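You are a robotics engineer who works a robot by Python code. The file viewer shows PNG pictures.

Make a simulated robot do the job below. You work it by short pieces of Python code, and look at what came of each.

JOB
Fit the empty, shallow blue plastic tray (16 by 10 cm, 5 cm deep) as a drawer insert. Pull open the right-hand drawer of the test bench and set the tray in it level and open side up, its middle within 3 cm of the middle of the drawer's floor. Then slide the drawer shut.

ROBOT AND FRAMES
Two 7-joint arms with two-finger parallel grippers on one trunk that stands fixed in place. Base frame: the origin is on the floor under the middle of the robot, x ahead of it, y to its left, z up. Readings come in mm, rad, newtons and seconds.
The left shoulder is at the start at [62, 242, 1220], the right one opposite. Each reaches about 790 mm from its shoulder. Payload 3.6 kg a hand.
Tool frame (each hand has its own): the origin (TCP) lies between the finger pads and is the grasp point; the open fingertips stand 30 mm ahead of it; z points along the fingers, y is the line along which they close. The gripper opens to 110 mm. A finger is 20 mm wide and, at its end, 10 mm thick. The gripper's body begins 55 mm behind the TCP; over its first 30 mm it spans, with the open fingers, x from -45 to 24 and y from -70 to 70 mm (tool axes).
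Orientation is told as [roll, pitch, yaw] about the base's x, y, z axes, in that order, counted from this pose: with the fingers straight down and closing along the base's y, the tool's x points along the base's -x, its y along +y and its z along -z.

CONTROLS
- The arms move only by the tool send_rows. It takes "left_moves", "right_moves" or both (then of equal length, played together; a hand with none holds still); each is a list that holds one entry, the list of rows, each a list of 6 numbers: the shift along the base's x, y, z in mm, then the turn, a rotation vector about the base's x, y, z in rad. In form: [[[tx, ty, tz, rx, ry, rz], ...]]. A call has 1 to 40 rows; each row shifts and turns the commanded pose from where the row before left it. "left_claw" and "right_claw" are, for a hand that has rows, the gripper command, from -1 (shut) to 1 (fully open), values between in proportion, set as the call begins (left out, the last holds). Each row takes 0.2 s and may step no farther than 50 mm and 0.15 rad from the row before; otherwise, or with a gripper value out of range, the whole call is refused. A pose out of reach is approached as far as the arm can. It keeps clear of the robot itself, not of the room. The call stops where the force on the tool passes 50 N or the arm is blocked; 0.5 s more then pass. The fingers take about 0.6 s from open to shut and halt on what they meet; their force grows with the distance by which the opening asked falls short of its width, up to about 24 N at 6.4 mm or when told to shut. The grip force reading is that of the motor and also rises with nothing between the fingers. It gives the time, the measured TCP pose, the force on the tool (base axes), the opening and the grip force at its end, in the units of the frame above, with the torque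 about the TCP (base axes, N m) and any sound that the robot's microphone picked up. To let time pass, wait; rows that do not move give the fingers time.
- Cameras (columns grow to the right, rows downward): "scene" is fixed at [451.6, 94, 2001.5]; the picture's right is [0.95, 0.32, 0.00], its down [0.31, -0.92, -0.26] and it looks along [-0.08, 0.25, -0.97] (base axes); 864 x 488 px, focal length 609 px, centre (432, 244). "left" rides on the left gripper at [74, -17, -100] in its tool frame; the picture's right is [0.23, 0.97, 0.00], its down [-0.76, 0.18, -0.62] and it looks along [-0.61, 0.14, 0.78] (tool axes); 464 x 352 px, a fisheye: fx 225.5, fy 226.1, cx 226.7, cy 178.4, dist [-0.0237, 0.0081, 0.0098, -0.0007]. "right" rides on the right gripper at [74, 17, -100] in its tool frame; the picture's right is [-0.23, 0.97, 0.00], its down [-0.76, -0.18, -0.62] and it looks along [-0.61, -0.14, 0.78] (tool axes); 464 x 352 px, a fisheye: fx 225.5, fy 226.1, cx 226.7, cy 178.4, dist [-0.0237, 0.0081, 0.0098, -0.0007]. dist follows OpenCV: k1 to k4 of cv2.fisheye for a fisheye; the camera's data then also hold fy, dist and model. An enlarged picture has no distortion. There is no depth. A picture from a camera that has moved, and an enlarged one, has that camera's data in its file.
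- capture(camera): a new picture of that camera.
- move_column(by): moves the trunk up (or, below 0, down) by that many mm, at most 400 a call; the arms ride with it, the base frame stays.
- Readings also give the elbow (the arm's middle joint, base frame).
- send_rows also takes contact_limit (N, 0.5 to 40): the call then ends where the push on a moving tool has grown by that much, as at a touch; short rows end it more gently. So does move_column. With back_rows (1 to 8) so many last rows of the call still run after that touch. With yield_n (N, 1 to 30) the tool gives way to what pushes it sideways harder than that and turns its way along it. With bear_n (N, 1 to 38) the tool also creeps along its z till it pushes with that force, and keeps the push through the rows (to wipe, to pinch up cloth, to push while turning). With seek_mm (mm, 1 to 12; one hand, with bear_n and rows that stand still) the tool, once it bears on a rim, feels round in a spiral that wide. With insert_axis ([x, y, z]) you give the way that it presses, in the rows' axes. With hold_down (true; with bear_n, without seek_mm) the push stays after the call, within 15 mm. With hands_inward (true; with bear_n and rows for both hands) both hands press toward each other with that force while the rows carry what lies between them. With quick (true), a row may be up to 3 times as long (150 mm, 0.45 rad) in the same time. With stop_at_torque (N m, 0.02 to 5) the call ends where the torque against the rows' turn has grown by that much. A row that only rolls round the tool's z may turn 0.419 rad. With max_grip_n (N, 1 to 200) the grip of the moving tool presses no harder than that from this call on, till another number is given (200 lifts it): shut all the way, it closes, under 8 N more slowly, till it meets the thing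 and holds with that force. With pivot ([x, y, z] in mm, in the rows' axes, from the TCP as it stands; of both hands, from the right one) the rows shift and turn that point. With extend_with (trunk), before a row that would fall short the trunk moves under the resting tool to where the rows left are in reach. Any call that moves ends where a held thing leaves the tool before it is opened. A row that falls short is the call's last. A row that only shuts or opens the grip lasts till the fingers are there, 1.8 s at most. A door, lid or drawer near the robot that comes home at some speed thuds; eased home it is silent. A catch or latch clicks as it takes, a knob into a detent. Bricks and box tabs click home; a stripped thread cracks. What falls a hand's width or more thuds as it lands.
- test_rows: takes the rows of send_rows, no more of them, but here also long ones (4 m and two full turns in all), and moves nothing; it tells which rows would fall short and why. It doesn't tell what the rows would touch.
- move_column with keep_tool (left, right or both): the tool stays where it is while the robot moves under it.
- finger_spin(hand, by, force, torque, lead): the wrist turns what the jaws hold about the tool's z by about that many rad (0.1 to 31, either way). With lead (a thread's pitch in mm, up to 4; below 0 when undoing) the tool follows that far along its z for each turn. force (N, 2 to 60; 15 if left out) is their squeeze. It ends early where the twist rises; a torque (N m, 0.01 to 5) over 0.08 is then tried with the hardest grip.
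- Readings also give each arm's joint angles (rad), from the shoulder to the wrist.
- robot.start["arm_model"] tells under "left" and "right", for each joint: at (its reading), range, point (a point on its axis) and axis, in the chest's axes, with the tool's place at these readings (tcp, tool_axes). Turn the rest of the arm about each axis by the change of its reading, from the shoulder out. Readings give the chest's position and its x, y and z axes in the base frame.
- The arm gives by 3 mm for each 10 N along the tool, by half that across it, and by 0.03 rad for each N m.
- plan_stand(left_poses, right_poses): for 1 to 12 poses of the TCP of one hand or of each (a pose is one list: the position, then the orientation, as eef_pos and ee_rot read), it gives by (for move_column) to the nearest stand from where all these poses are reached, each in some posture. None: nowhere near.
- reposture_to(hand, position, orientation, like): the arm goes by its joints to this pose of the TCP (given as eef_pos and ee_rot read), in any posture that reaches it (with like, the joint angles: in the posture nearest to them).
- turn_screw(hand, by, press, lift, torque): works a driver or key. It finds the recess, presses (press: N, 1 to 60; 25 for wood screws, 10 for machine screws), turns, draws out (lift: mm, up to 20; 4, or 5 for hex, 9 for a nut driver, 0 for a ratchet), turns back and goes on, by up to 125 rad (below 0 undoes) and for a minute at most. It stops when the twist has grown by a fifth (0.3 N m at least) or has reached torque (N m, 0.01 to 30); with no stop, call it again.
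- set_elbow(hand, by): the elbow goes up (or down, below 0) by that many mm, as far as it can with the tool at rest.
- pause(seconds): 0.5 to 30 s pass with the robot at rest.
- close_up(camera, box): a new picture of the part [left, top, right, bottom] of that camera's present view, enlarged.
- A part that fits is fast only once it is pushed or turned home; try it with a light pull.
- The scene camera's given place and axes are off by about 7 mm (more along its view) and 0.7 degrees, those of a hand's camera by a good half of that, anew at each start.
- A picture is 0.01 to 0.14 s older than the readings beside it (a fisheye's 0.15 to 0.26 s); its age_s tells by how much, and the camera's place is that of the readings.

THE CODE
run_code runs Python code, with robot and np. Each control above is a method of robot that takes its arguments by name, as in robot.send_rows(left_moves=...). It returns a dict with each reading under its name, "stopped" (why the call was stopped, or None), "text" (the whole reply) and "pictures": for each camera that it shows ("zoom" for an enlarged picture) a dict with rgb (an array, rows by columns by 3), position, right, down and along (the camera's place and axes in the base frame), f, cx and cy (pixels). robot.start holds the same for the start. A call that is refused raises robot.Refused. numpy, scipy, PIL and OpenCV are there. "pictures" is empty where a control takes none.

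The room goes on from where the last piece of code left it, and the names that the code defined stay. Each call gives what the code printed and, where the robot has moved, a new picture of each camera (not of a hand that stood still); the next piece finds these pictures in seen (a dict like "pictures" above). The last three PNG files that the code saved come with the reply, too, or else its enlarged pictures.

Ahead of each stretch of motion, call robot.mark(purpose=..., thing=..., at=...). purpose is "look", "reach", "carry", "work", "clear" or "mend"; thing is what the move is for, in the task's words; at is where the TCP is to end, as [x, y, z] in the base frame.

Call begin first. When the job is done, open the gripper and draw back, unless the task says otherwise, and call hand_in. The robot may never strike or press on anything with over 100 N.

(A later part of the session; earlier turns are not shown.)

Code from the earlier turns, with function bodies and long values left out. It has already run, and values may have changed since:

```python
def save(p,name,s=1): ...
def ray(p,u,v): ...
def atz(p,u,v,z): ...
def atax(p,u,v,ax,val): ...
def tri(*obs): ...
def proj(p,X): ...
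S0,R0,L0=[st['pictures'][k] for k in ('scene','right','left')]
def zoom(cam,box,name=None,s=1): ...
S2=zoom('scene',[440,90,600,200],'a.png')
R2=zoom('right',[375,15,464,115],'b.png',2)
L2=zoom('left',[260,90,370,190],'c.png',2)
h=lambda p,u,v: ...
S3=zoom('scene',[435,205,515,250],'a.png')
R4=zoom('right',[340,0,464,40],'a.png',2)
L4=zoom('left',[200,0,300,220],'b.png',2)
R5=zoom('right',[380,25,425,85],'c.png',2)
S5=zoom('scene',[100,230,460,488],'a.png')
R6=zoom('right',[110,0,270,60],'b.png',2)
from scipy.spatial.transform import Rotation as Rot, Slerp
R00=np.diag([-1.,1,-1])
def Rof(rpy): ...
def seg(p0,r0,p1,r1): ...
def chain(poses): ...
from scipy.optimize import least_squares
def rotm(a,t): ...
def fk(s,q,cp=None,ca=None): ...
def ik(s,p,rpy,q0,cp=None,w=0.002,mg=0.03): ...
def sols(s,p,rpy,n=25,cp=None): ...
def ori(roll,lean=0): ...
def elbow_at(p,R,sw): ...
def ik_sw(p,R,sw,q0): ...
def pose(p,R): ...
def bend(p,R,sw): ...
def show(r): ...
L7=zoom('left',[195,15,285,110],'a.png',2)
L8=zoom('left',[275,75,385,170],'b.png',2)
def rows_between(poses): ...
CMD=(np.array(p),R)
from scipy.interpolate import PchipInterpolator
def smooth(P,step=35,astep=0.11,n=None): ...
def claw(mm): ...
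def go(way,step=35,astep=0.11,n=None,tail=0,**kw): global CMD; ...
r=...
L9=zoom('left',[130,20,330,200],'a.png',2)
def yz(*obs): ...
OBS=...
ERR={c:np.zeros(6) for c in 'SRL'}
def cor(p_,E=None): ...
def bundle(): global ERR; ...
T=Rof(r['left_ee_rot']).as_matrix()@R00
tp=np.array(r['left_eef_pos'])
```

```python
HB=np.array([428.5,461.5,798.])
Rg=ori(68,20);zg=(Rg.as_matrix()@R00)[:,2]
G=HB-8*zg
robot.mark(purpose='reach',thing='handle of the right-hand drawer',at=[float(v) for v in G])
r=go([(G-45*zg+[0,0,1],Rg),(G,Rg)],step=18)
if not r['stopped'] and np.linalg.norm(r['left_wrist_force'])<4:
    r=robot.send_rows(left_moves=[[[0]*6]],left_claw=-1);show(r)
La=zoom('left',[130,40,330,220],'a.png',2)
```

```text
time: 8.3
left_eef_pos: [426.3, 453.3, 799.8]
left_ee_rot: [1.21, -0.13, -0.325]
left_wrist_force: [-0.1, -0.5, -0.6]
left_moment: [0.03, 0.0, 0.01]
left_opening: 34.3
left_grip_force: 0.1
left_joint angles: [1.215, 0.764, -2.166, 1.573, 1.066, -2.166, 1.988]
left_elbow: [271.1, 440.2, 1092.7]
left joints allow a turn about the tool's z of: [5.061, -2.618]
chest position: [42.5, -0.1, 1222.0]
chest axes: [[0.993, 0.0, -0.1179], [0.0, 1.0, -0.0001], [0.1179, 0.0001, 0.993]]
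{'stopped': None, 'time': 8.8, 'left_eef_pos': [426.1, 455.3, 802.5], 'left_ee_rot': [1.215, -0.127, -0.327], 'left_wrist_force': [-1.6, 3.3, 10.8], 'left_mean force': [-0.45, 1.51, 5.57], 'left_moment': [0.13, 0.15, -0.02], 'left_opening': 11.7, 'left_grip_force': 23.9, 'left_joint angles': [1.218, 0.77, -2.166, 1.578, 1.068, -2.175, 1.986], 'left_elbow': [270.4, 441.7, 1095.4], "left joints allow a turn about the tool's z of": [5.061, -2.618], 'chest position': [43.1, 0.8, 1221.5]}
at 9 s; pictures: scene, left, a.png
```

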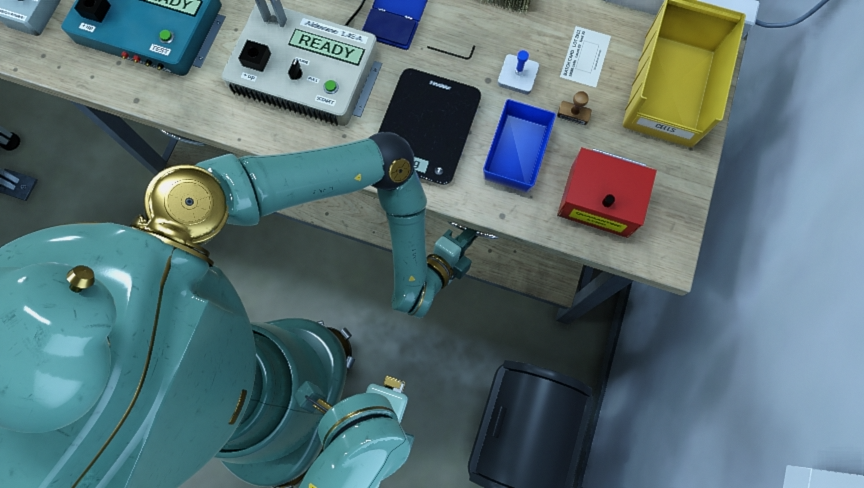

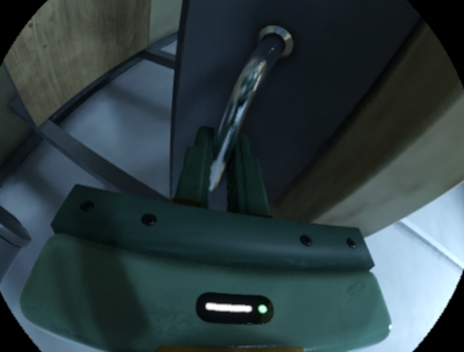

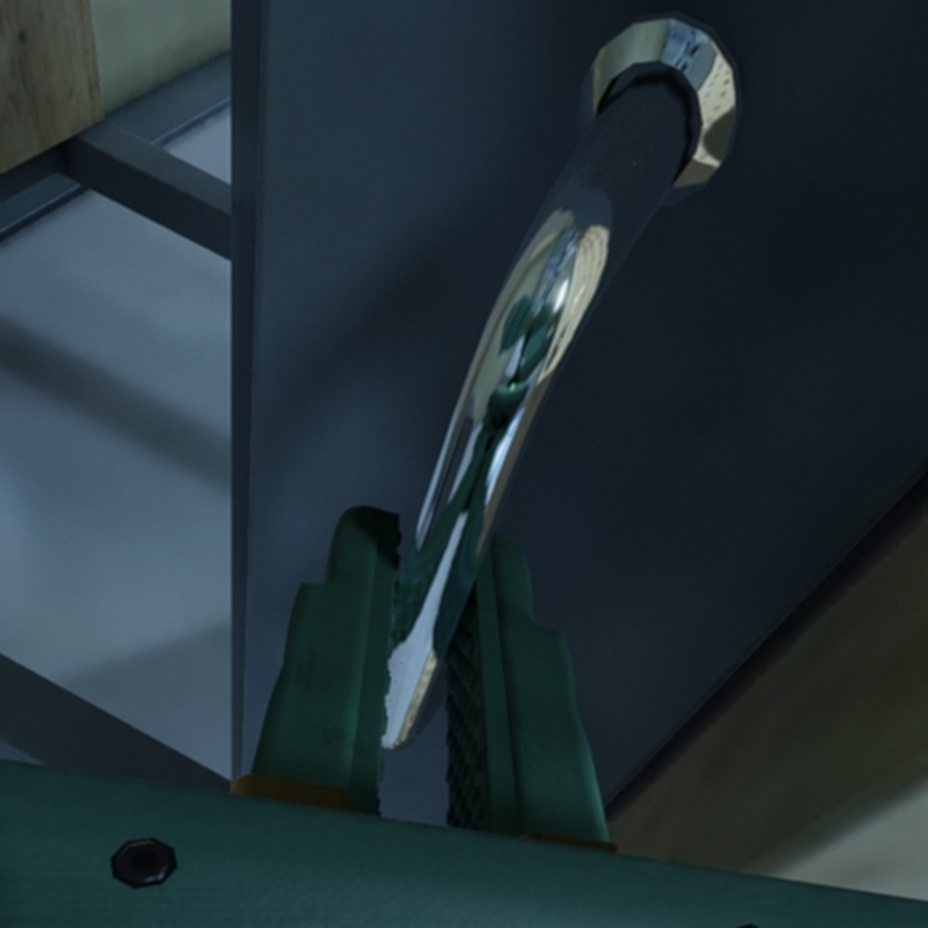

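```python
HB=np.array([428.5,462.5,801.])
def hp(pull,roll):
    R=ori(roll,20);return (HB-[0,pull,0]-8*(R.as_matrix()@R00)[:,2],R)
way=[hp(6,68),hp(40,65),hp(90,59),hp(150,52),hp(220,46),hp(300,44)]
print(robot.test_rows(left_moves=[rows_between([CMD]+way+[hp(380,44)])])['text'])
robot.mark(purpose='work',thing='right-hand drawer',at=[float(v) for v in way[-1][0]])
r=go(way,step=10,contact_limit=24)
```

```text
every row is in reach
time: 21.2
left_eef_pos: [427.4, 158.7, 808.3]
left_ee_rot: [0.809, -0.242, -0.245]
left_wrist_force: [-1.4, 5.2, 9.5]
left_moment: [0.28, 0.05, 0.05]
left_opening: 11.5
left_grip_force: 24.2
left_joint angles: [1.187, 0.244, -1.909, 1.583, 1.597, -2.459, 2.363]
left_elbow: [329.2, 290.6, 1061.2]
left joints allow a turn about the tool's z of: [5.236, -0.524]
chest position: [43.2, 1.2, 1221.4]
chest axes: [[0.9931, 0.0, -0.1174], [0.0, 1.0, -0.0003], [0.1174, 0.0003, 0.9931]]
at 21 s; pictures: scene, left
```

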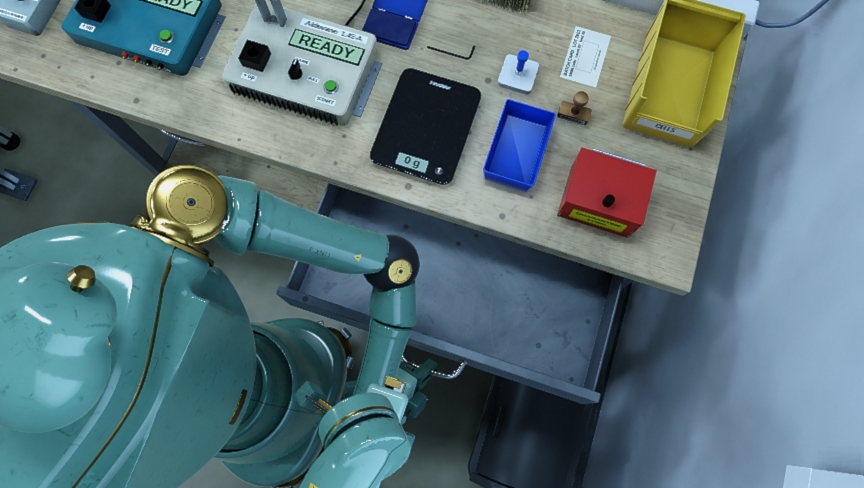

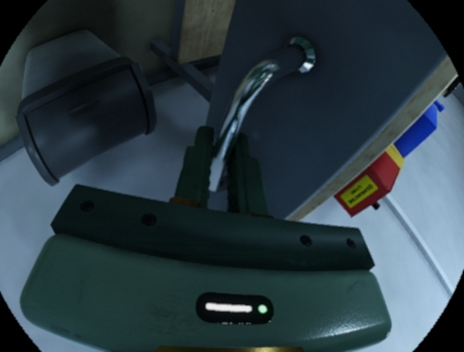

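```python
def zoom(cam,box,name=None,s=1,gam=1):
    p=robot.close_up(camera=cam,box=box)['pictures']['zoom'];p['cam']=cam[0].upper()
    if name: save({'rgb':255*(p['rgb']/255.)**gam},name,s)
    return p
Sa=zoom('scene',[240,170,660,420],'a.png',2,.7)
Ra=zoom('right',[260,0,440,190],'b.png',2,.6)
```

```text
at 21 s; pictures: a.png, b.png
```

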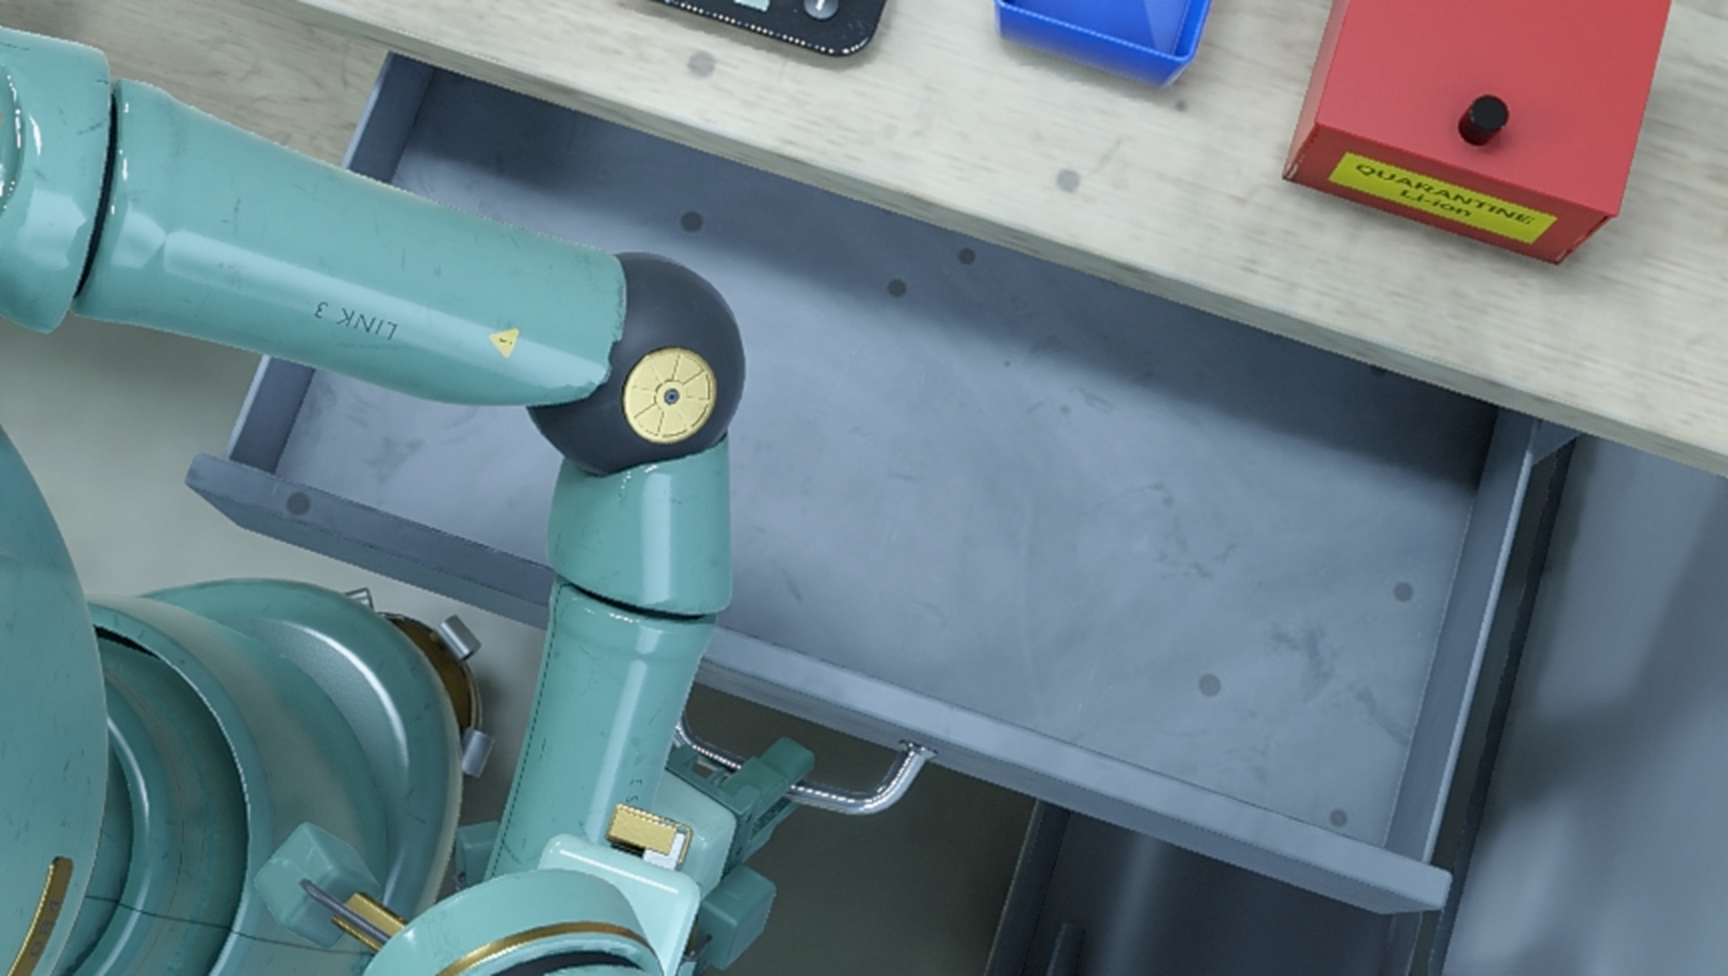

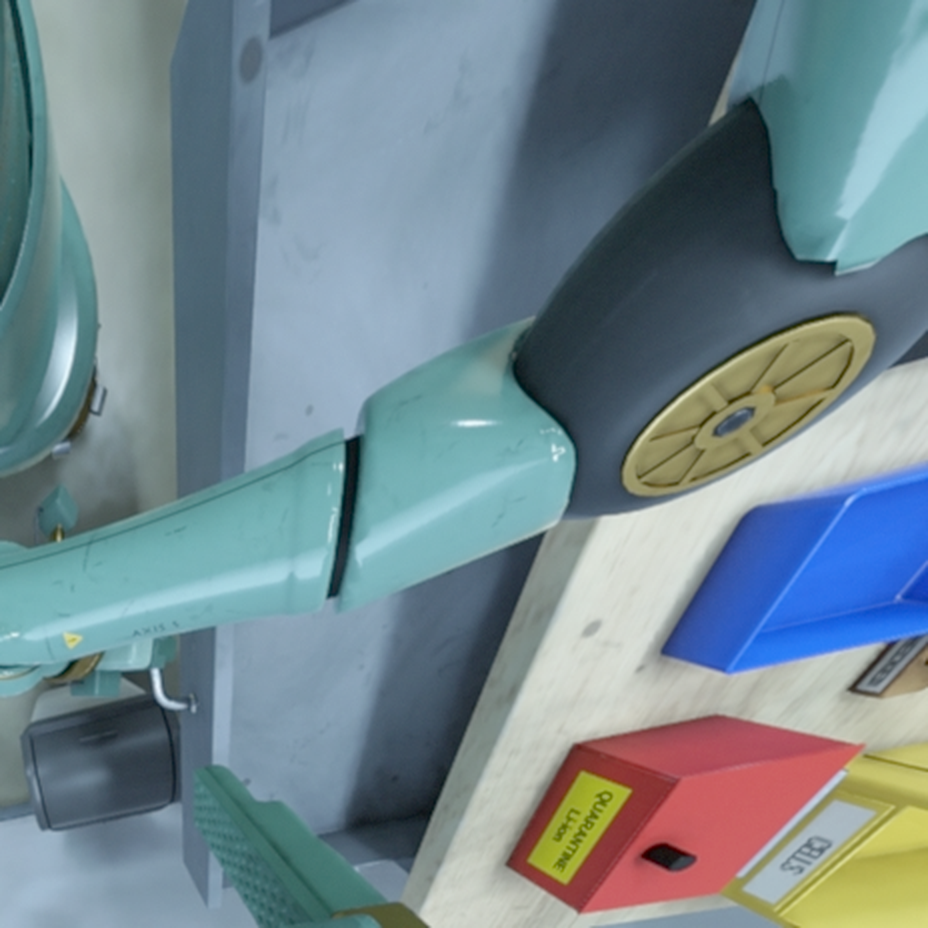

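```python
Sc=cor(Sa)
print('dot on front top',tri(h(Sc,298,503),h(cor(Ra),251,59)))
for n,(u,v) in dict(Lo=(186,479),Li=(198,453),Ro=(1445,908),Ri=(1452,873)).items(): print(n,atz(Sc,u/2,v/2,852))
print('collar',tri((cor(S5),452,342),h(cor(R6),497,130)))
for z in (738,852): print(z,'free up to',[atz(Sc,u/2,v/2,z).round() for u,v in [(0,425),(60,530),(92,610),(105,720)]])
print('floor seen to',atz(cor(Ra),480/2,690/2,752))
```

```text
dot on front top (array([168.4, 217.4, 856.9]), [0.1, 0.1])
Lo [110.94 211.69 852.  ]
Li [111.58 225.57 852.  ]
Ro [747.16 209.66 852.  ]
Ri [746.35 226.2  852.  ]
collar (array([174.6,   6.6, 643.1]), [2.8, 2.8])
738 free up to [array([-29., 219., 738.]), array([ 24., 176., 738.]), array([ 57., 142., 738.]), array([ 86.,  91., 738.])]
852 free up to [array([ 14., 208., 852.]), array([ 63., 169., 852.]), array([ 92., 138., 852.]), array([119.,  91., 852.])]
floor seen to [569.23 546.82 752.  ]
at 21 s; pictures: none, as the robot has not moved
```

```python
HB[2]=803
way=[hp(360,44)]
robot.mark(purpose='work',thing='right-hand drawer',at=[float(v) for v in way[-1][0]])
r=go(way,step=10,contact_limit=9)
Sb=zoom('scene',[240,170,660,450],'a.png',2,.7)
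Rb=zoom('right',[240,0,440,190],'b.png',2,.6)
```

```text
time: 24.1
left_eef_pos: [426.5, 100.3, 809.0]
left_ee_rot: [0.804, -0.24, -0.243]
left_wrist_force: [-0.7, 4.9, 2.0]
left_moment: [0.17, 0.16, 0.09]
left_opening: 11.5
left_grip_force: 24.3
left_joint angles: [1.178, 0.063, -1.902, 1.422, 1.672, -2.487, 2.388]
left_elbow: [329.6, 235.7, 1060.8]
left joints allow a turn about the tool's z of: [5.411, -0.524]
chest position: [42.4, 0.6, 1220.5]
chest axes: [[0.9931, 0.0, -0.1177], [0.0, 1.0, -0.0005], [0.1177, 0.0005, 0.9931]]
at 24 s; pictures: scene, left, a.png, b.png
```

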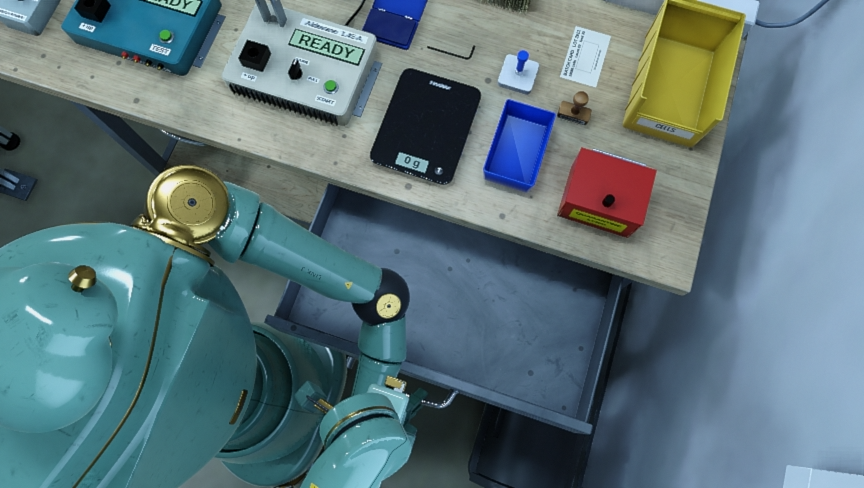

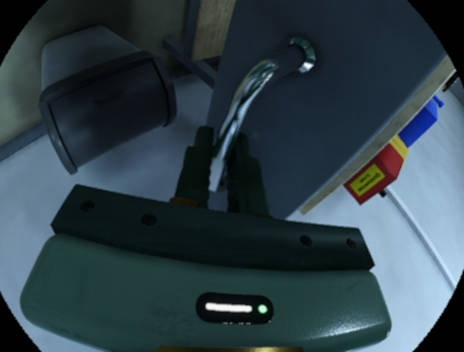

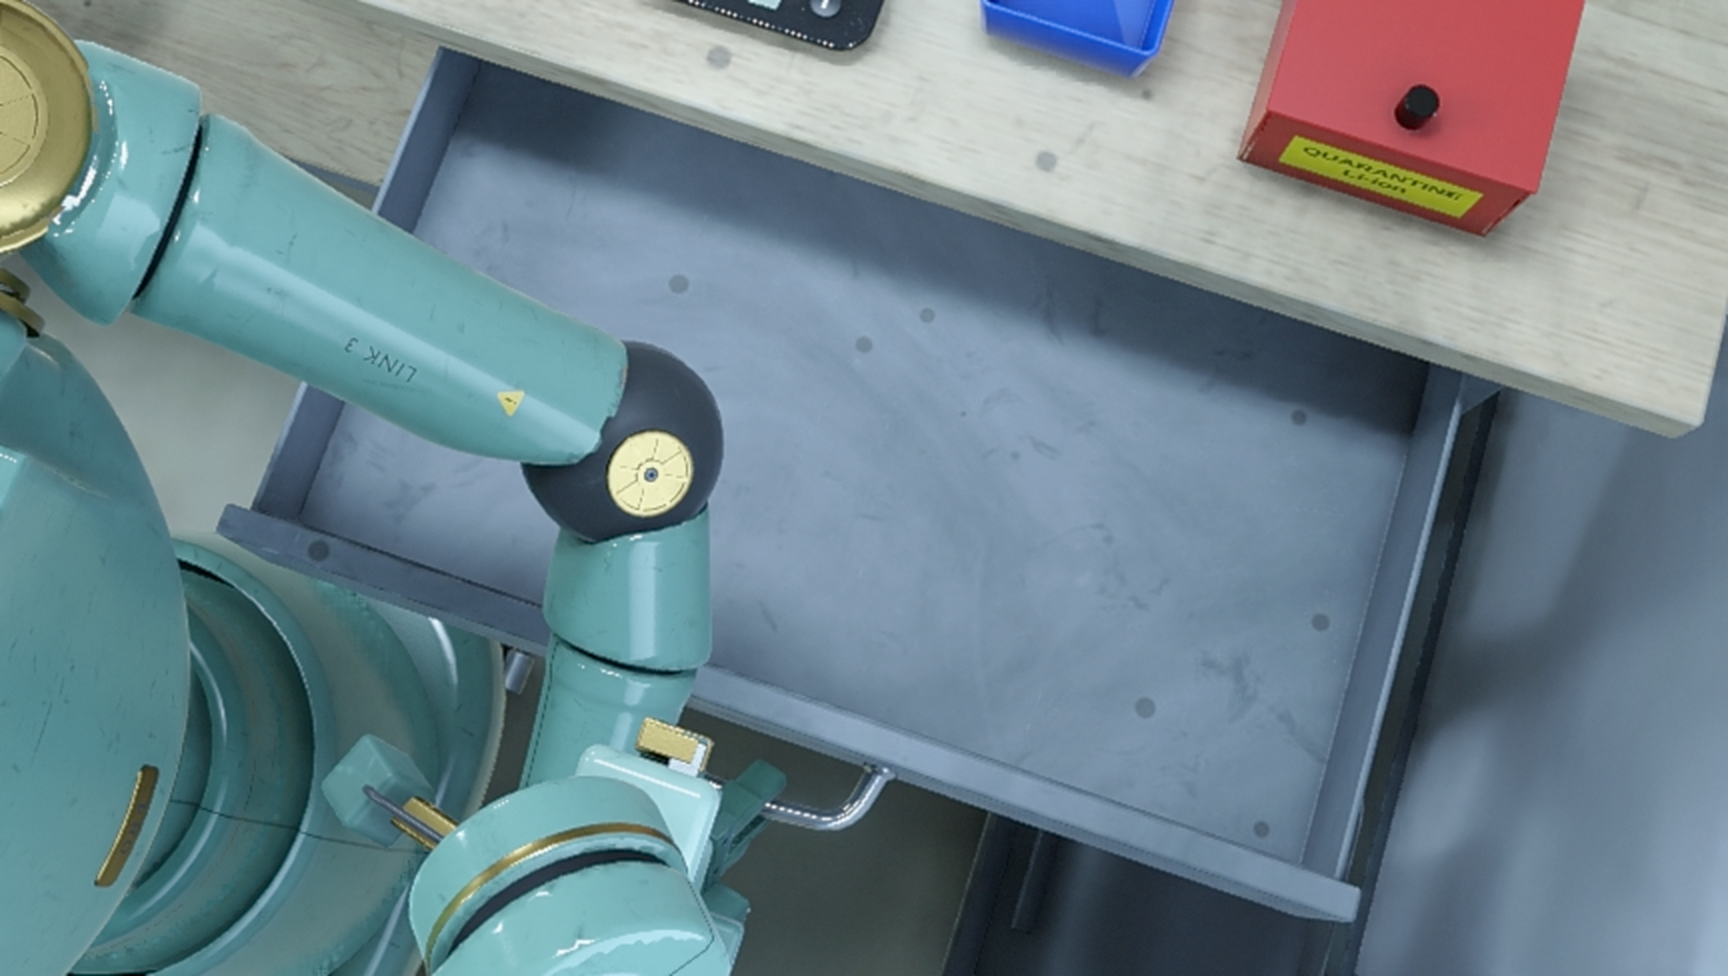

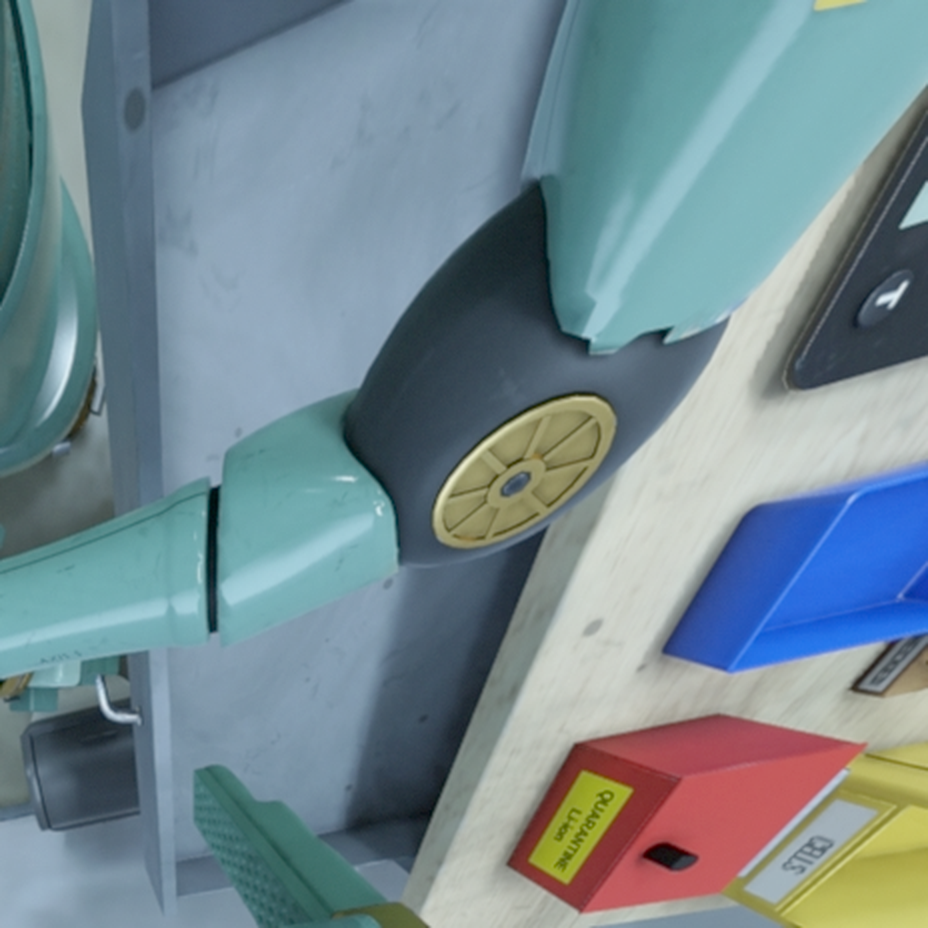

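```python
print('rear upstand foot',[atz(cor(L8),u/2,v/2,897).round() for u,v in [(622,800),(925,520)]])
print('floor dots',tri(h(cor(Sb),1299,417),h(cor(Rb),423,718)),tri(h(cor(Sb),927,315),h(cor(Rb),388,583)))
print('floor corner',tri(h(cor(Sb),303,511),h(cor(Rb),153,90)))
print('floor L',[atz(cor(Sb),u/2,v/2,757).round() for u,v in [(303,511),(345,405),(420,222),(478,70)]])
print('floor R',[atz(cor(Sb),u/2,v/2,757).round() for u,v in [(1302,860),(1367,610),(1412,432)]])
print('bin', [atz(cor(S0),u,v,897).round() for u,v in [(757,20),(745,22)]])
```

```text
rear upstand foot [array([ 674., 1016.,  897.]), array([ 498., 1016.,  897.])]
floor dots (array([617.7, 441.2, 786. ]), [51.3, 51.3]) (array([437. , 416.6, 746.7]), [1.2, 1.2])
floor corner (array([138.7, 182.3, 796.8]), [2.5, 2.5])
floor L [array([126., 184., 757.]), array([126., 250., 757.]), array([127., 371., 757.]), array([126., 474., 757.])]
floor R [array([735., 179., 757.]), array([735., 326., 757.]), array([734., 437., 757.])]
bin [array([ 859., 1067.,  897.]), array([ 836., 1054.,  897.])]
at 24 s; pictures: none, as the robot has not moved
```

```python
zt=(CMD[1].as_matrix()@R00)[:,2]
way=[(CMD[0]-32*zt,ori(44,20)),([416,85,885],ori(42,17)),([422,140,925],ori(38,12))]
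nxt=[([440,320,985],ori(22,6)),([464,520,1015],ori(5,0)),([464,537,950],ori(4,0)),([464,530,990],ori(4,0)),([430,270,985],ori(4,0)),([430,265,815],ori(4,0)),([430,360,801],ori(4,0))]
t=robot.test_rows(left_moves=[rows_between([CMD]+way+nxt)]);print(t['text'])
if 'every row' in t['text']:
    robot.mark(purpose='clear',thing='handle of the right-hand drawer',at=[422,140,925])
    robot.send_rows(left_moves=[[[0]*6]],left_claw=claw(28))
    r=go(way,step=28)
    Lb=zoom('left',[250,0,464,200],'a.png',2,.55)
```

```text
left hand would fall short: row 4, 5, 6, 7, 8, 9 (row 4: the arm would meet the other arm; short by 126.0 mm and 0.209 rad; another posture of the arm reaches the last pose; with extend_with the robot looks for a place from which the rows are in reach)
at 24 s; pictures: scene
```

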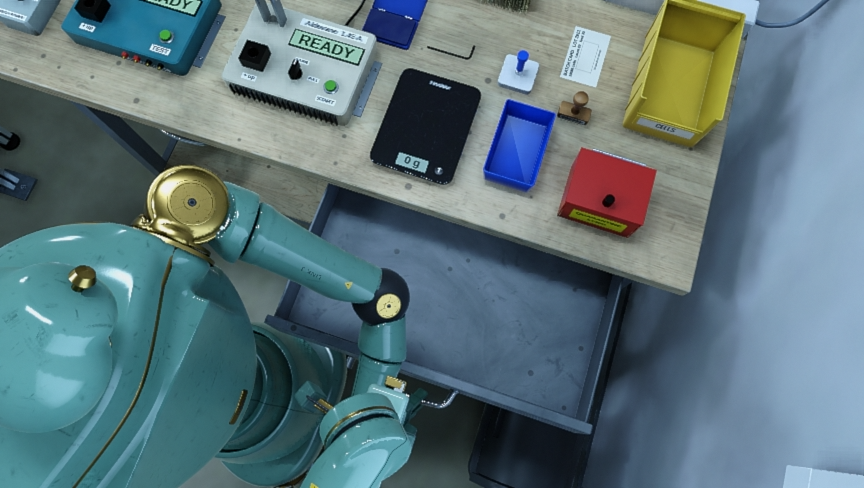

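```python
way=[(CMD[0]-32*zt,ori(44,20)),([416,92,878],ori(44,17)),([422,150,905],ori(42,12))]
nxt=[([432,270,915],ori(30,8)),([445,380,965],ori(18,4)),([460,490,1008],ori(7,0)),([464,533,995],ori(4,0)),([464,537,950],ori(4,0)),([464,530,975],ori(4,0)),([430,275,975],ori(4,0)),([430,265,815],ori(4,0)),([430,360,801],ori(4,0))]
for dz in (0,15,30):
    t=robot.test_rows(left_moves=[rows_between([CMD]+[(np.array(a)+[0,0,dz],b) for a,b in way+nxt])]);print(dz,t['text'])
```

```text
0 every row is in reach
15 every row is in reach
30 every row is in reach
at 24 s; pictures: scene
```

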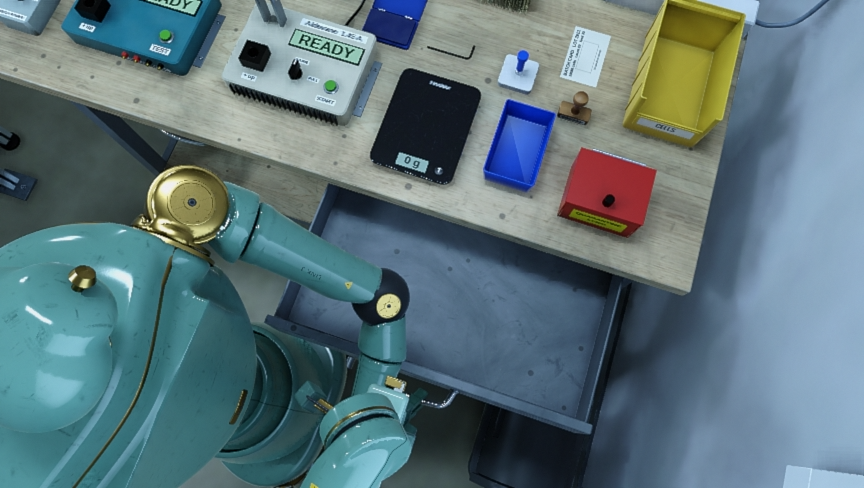

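```python
way=[(CMD[0]-32*zt,ori(44,20)),([416,90,884],ori(44,17)),([422,150,915],ori(42,12))]
robot.mark(purpose='clear',thing='handle of the right-hand drawer',at=[422,150,915])
show(robot.send_rows(left_moves=[[[0]*6]],left_claw=claw(28)))
r=go(way,step=24)
Lb=zoom('left',[250,0,464,200],'a.png',2,.55)
```

```text
{'stopped': None, 'time': 25.3, 'left_eef_pos': [426.6, 100.4, 809.1], 'left_ee_rot': [0.803, -0.239, -0.242], 'left_wrist_force': [-0.1, 0.2, -0.5], 'left_mean force': [-0.21, 0.12, 0.26], 'left_moment': [0.0, 0.02, -0.05], 'left_opening': 27.7, 'left_grip_force': 0.0, 'left_joint angles': [1.178, 0.066, -1.902, 1.426, 1.674, -2.487, 2.389], 'left_elbow': [332.9, 234.9, 1060.4], "left joints allow a turn about the tool's z of": [5.411, -0.524], 'chest position': [42.8, 0.1, 1220.5]}
time: 27.3
left_eef_pos: [423.8, 148.6, 913.3]
left_ee_rot: [0.745, -0.151, -0.141]
left_wrist_force: [0.4, 0.2, -0.2]
left_moment: [0.0, -0.04, 0.01]
left_opening: 27.7
left_grip_force: 0.0
left_joint angles: [1.602, 0.216, -2.026, 1.782, 2.094, -2.382, 2.459]
left_elbow: [373.0, 284.2, 1178.8]
left joints allow a turn about the tool's z of: [5.76, -0.524]
chest position: [42.9, 0.7, 1221.8]
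chest axes: [[0.993, -0.0001, -0.1183], [0.0, 1.0, -0.0003], [0.1183, 0.0003, 0.993]]
at 27 s; pictures: scene, left, a.png
```

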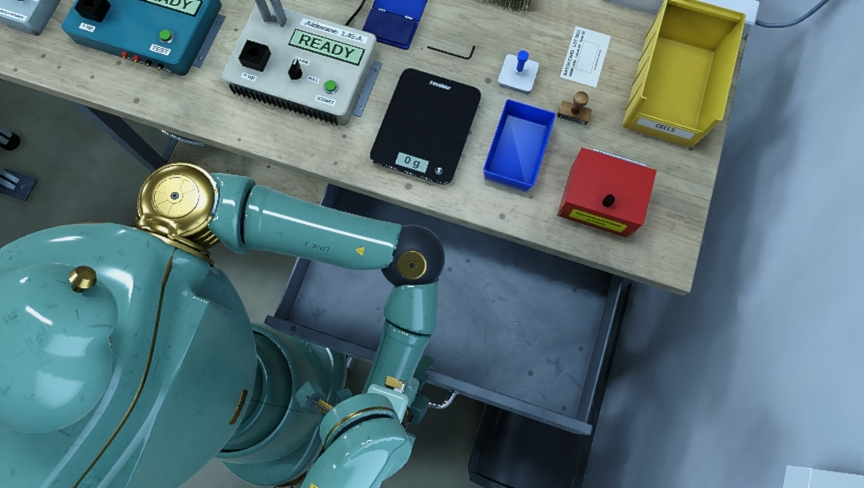

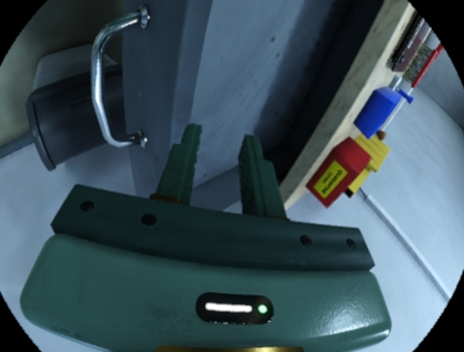

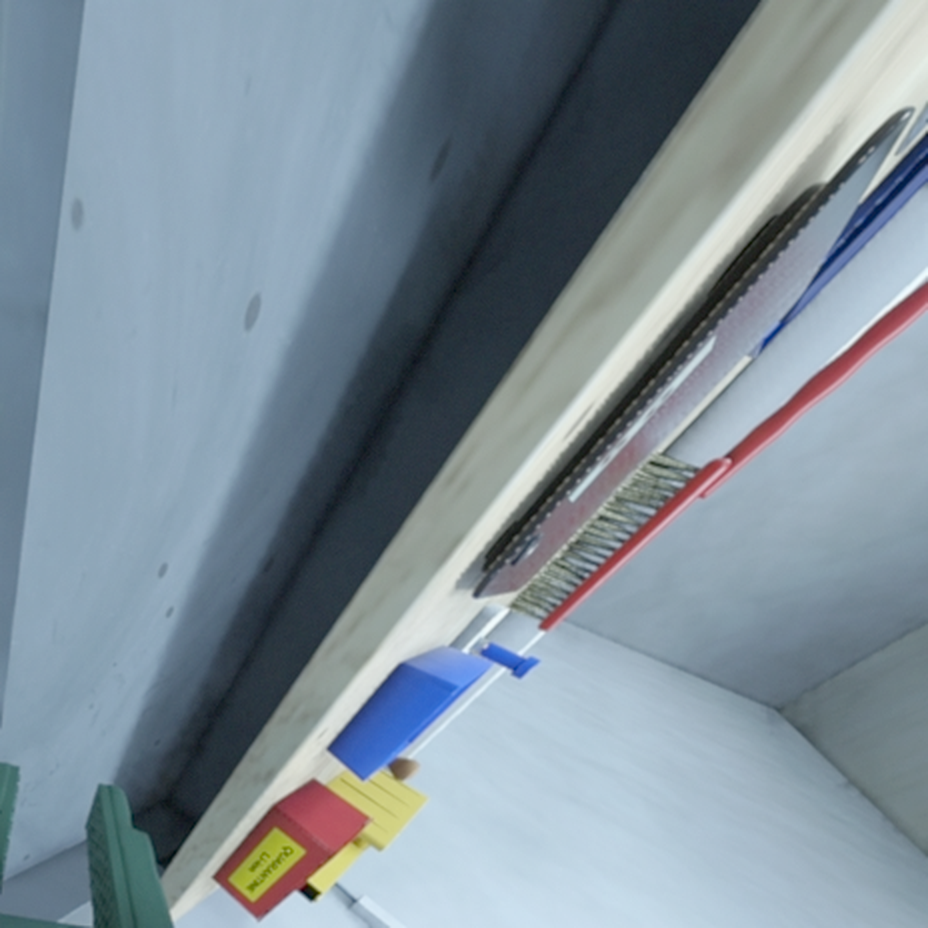

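```python
Sd=zoom('scene',[240,170,660,450],'a.png',2,.7)
Lc=zoom('left',[170,110,310,220],'b.png',2,.5)
for u,v in [(679,284),(864,345),(927,315),(1299,417),(1320,622),(1145,708),(1261,829)]:
    X=atz(cor(Sb),u/2,v/2,750);print((u,v),X.round(),proj(cor(Lb),X)*2,proj(cor(Lc),X)*2)
for z in (745,750,755,760):
    print(z,[atz(cor(Lb),u/2,v/2,z).round() for u,v in [(615,3),(480,245),(340,495),(200,742),(167,797)]])
```

```text
(679, 284) [289. 386. 750.] [256.87 319.32] [ 1031.54 -1315.85]
(864, 345) [408. 385. 750.] [165.26 575.37] [ 715.86 -433.55]
(927, 315) [438. 415. 750.] [172.22 616.46] [ 739.83 -291.96]
(1299, 417) [669. 426. 750.] [102.17 806.91] [498.47 364.31]
(1320, 622) [712. 312. 750.] [ 26.98 860.96] [239.37 550.54]
(1145, 708) [628. 232. 750.] [-26.06 839.2 ] [ 56.59 475.58]
(1261, 829) [710. 188. 750.] [-66.2  904.46] [-81.71 700.44]
745 [array([136., 613., 745.]), array([211., 615., 745.]), array([344., 618., 745.]), array([623., 617., 745.]), array([730., 610., 745.])]
750 [array([140., 601., 750.]), array([213., 603., 750.]), array([344., 606., 750.]), array([616., 605., 750.]), array([721., 599., 750.])]
755 [array([144., 589., 755.]), array([216., 591., 755.]), array([343., 594., 755.]), array([610., 593., 755.]), array([712., 587., 755.])]
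760 [array([149., 577., 760.]), array([219., 579., 760.]), array([343., 582., 760.]), array([603., 581., 760.]), array([703., 575., 760.])]
at 27 s; pictures: a.png, b.png
```

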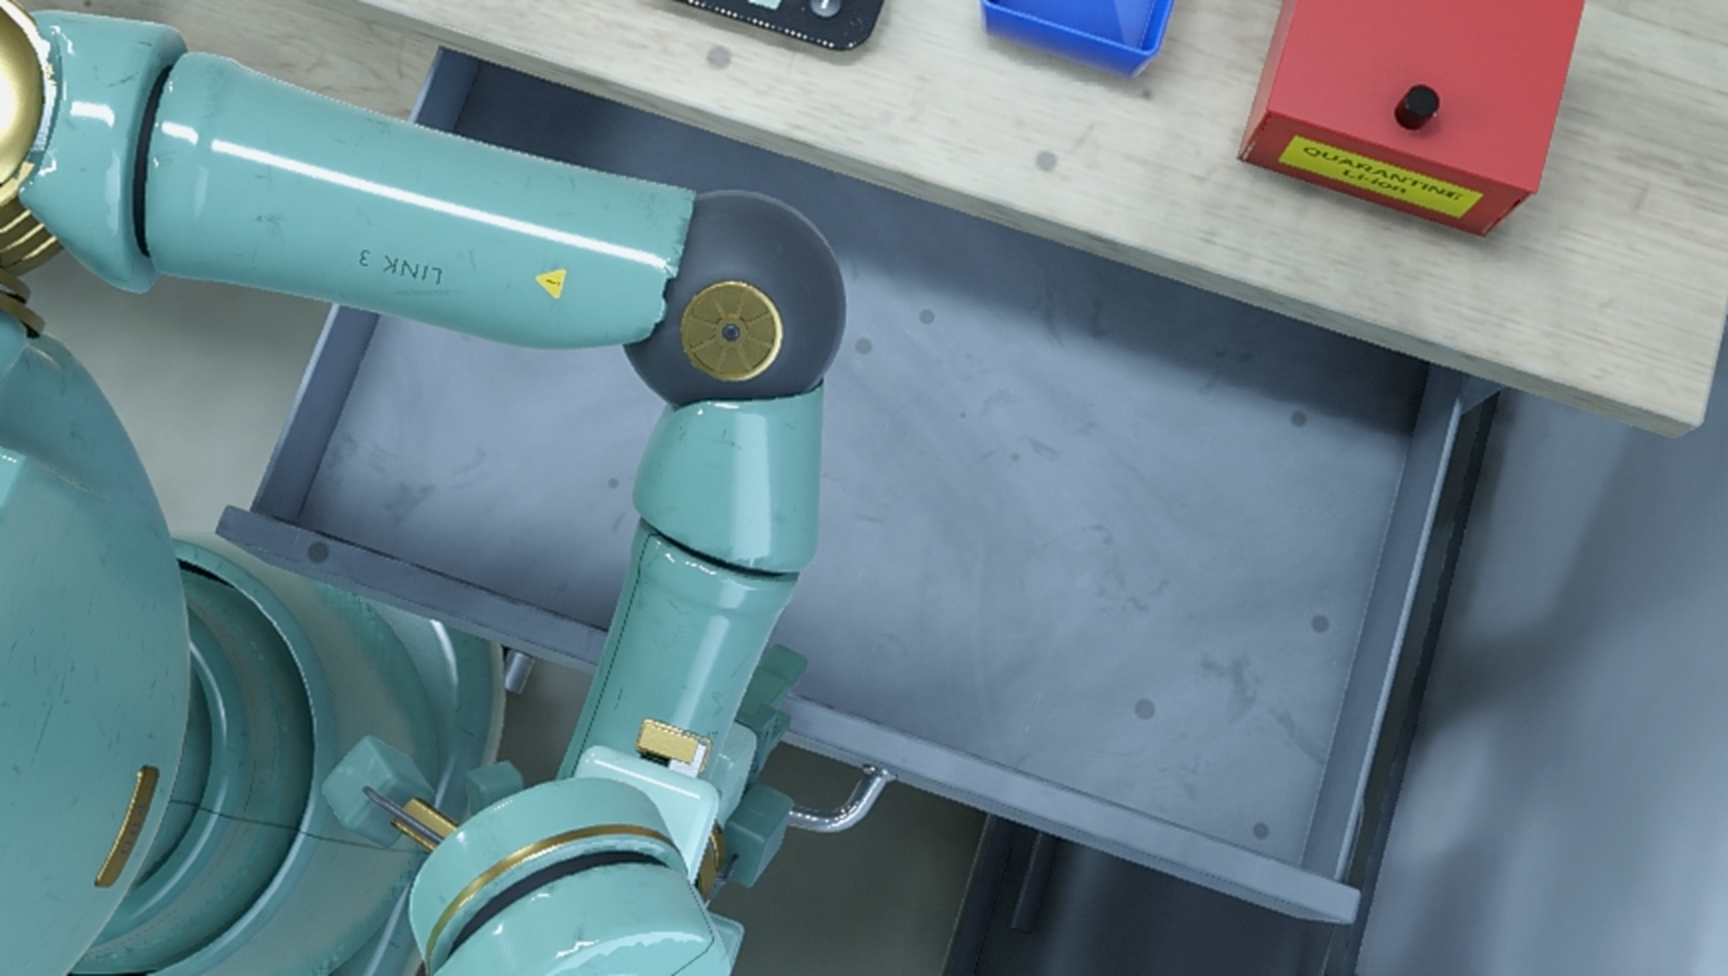

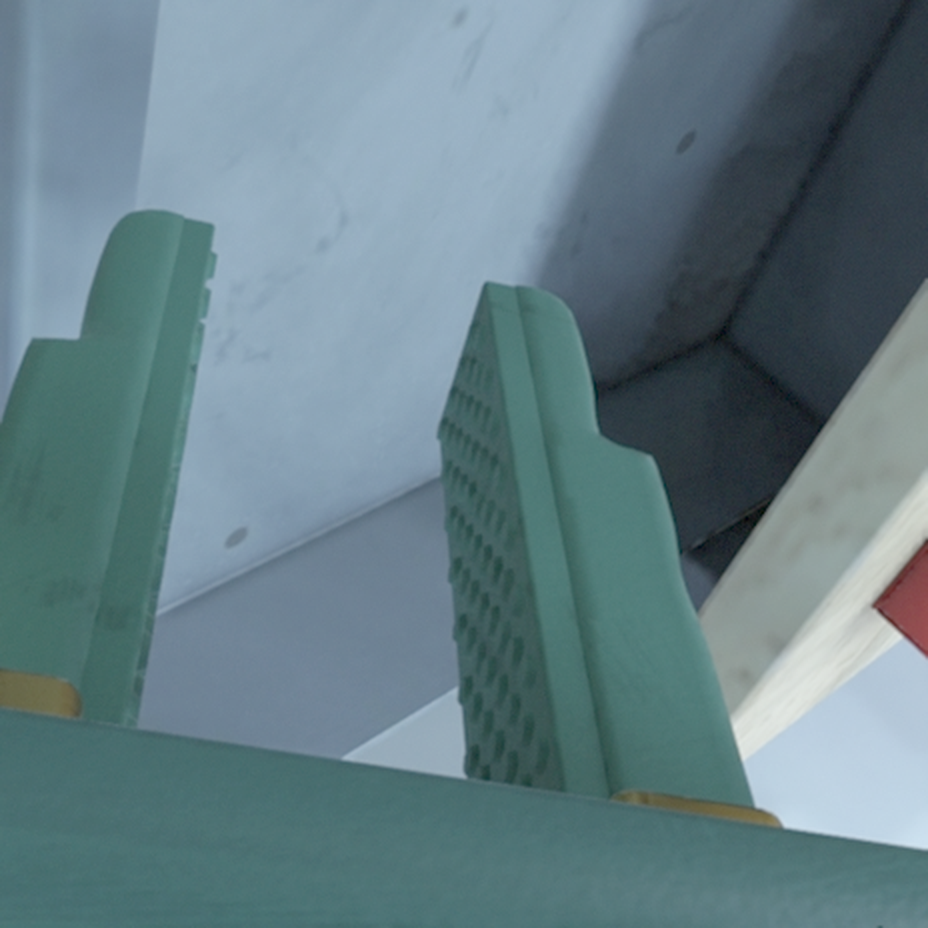

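```python
OBS['d1']=[h(Sb,679,285),h(Lb,252,312)]
OBS['d2']=[h(Sd,863,346),h(Lb,163,570)]
OBS['d3']=[h(Sd,926,316),h(Lb,170,612),h(Rb,387,583)]
OBS['d4']=[h(Sd,1319,623),h(Lc,236,537)]
OBS['d5']=[h(Sd,613,483),h(Lb,77,213)]
OBS['NR'].append(h(Lb,364,778));OBS['NL'].append(h(Lb,459,685))
PT=bundle()
zf=np.mean([PT[k][2] for k in ('d1','d2','d3','d4','d5')]);print('floor z',zf)
print('back',[atz(cor(Lb),u/2,v/2,zf).round() for u,v in [(615,3),(480,245),(340,495),(200,742)]],atz(cor(Lc),724/2,332/2,zf))
print('L',[atz(cor(Sb),u/2,v/2,zf).round() for u,v in [(303,511),(420,222)]],'R',[atz(cor(Sb),u/2,v/2,zf).round() for u,v in [(1302,860),(1412,432)]],atz(cor(Lc),300/2,543/2,zf))
print('front inner top',yz(h(cor(Sd),1000,775),h(cor(Lb),48,320),h(cor(Rb),158,350)),[atz(cor(Sd),u/2,v/2,854).round() for u,v in [(228,505),(1359,888)]])
print('bench lower edge',yz(h(cor(Lb),540,325),h(cor(L9),925,140),h(cor(L7),470,470)),'upper',yz(h(cor(Lb),640,320),h(cor(L9),925,570),h(cor(L7),590,470),h(cor(L4),424,470)))
zb=PT['knot2'][2]
print('near wall bottom',[atz(cor(L8),u/2,v/2,zb) for u,v in [(180,365),(120,485),(60,603)]],'rim',[atz(cor(L8),u/2,v/2,zb+50) for u,v in [(305,460),(240,560),(170,675)]])
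```

```text
cost 20.988004845352688 {'S': array([3.15, 0.44, 6.39, 0.42, 0.44, 0.3 ]), 'R': array([ 1.44,  0.83,  0.94,  0.15, -0.13,  0.22]), 'L': array([ 3.32,  0.32, -1.6 , -0.29, -0.01,  0.62])}
apex [428.6 464.  799.1]
footL [364.5 504.5 799.8]
footR [491.2 504.2 799.2]
knot2 [516.9 535.5 899.7]
knot1 [475.4 481.2 899.5]
knot3 [286.2 482.9 897.8]
NL [417.1 540.4 946.5]
NR [511.6 540.2 946.5]
FL [418.  692.  948.8]
FR [512.1 691.3 949.8]
d1 [288.  389.3 747.2]
d2 [406.  387.8 747.7]
d3 [436.4 417.5 747.6]
d4 [709.3 313.5 744.8]
d5 [290.8 262.4 747.3]
floor z 746.9483803522078
back [array([136., 624., 747.]), array([212., 624., 747.]), array([346., 624., 747.]), array([624., 617., 747.])] [732.45 611.43 746.95]
L [array([122., 190., 747.]), array([125., 378., 747.])] R [array([733., 181., 747.]), array([734., 440., 747.])] [730.77 346.6  746.95]
front inner top (array([166.9, 860.3]), array([-1.3, -0.6,  1.8])) [array([111., 172., 854.]), array([740., 169., 854.])]
bench lower edge (array([453. , 861.4]), array([ 1.2, -0.9, -0.4])) upper (array([452.1, 897.5]), array([ 0.2,  0.1, -0.6,  0.5]))
near wall bottom [array([429.4 , 542.6 , 899.73]), array([462.2 , 542.98, 899.73]), array([499.99, 543.05, 899.73])] rim [array([422.39, 534.48, 949.73]), array([447.71, 533.59, 949.73]), array([481.69, 534.08, 949.73])]
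at 27 s; pictures: none, as the robot has not moved
```

```python
way=[([432,270,925],ori(30,8)),([445,380,968],ori(18,4)),([458,480,1003],ori(8,0)),([464.5,535,998],ori(4,0))]
t=robot.test_rows(left_moves=[rows_between(smooth([CMD]+way,38))]);print(t['text'])
if 'every row' in t['text']:
    robot.mark(purpose='reach',thing='blue plastic tray',at=[464.5,538.5,948])
    r=go(way,step=38)
    Ld=zoom('left',[140,20,400,220],'a.png',2)
    for k in ('NL','NR','FL','FR'): print(k,proj(cor(Ld),PT[k])*2)
```

```text
every row is in reach
time: 30.5
left_eef_pos: [465.8, 535.4, 998.8]
left_ee_rot: [0.07, 0.0, 0.0]
left_wrist_force: [0.4, -0.1, 0.0]
left_moment: [-0.02, -0.02, 0.02]
left_opening: 27.7
left_grip_force: 0.0
left_joint angles: [1.491, 1.288, -1.412, 1.435, 2.047, -1.871, 0.742]
left_elbow: [177.0, 530.5, 1201.9]
left joints allow a turn about the tool's z of: [3.84, -2.269]
chest position: [42.9, 0.6, 1221.3]
chest axes: [[0.9929, 0.0, -0.1186], [0.0, 1.0, -0.0002], [0.1186, 0.0002, 0.9929]]
NL [294.66 430.83]
NR [229.25 702.02]
FL [747.67 542.14]
FR [576.17 751.09]
at 31 s; pictures: scene, left, a.png
```

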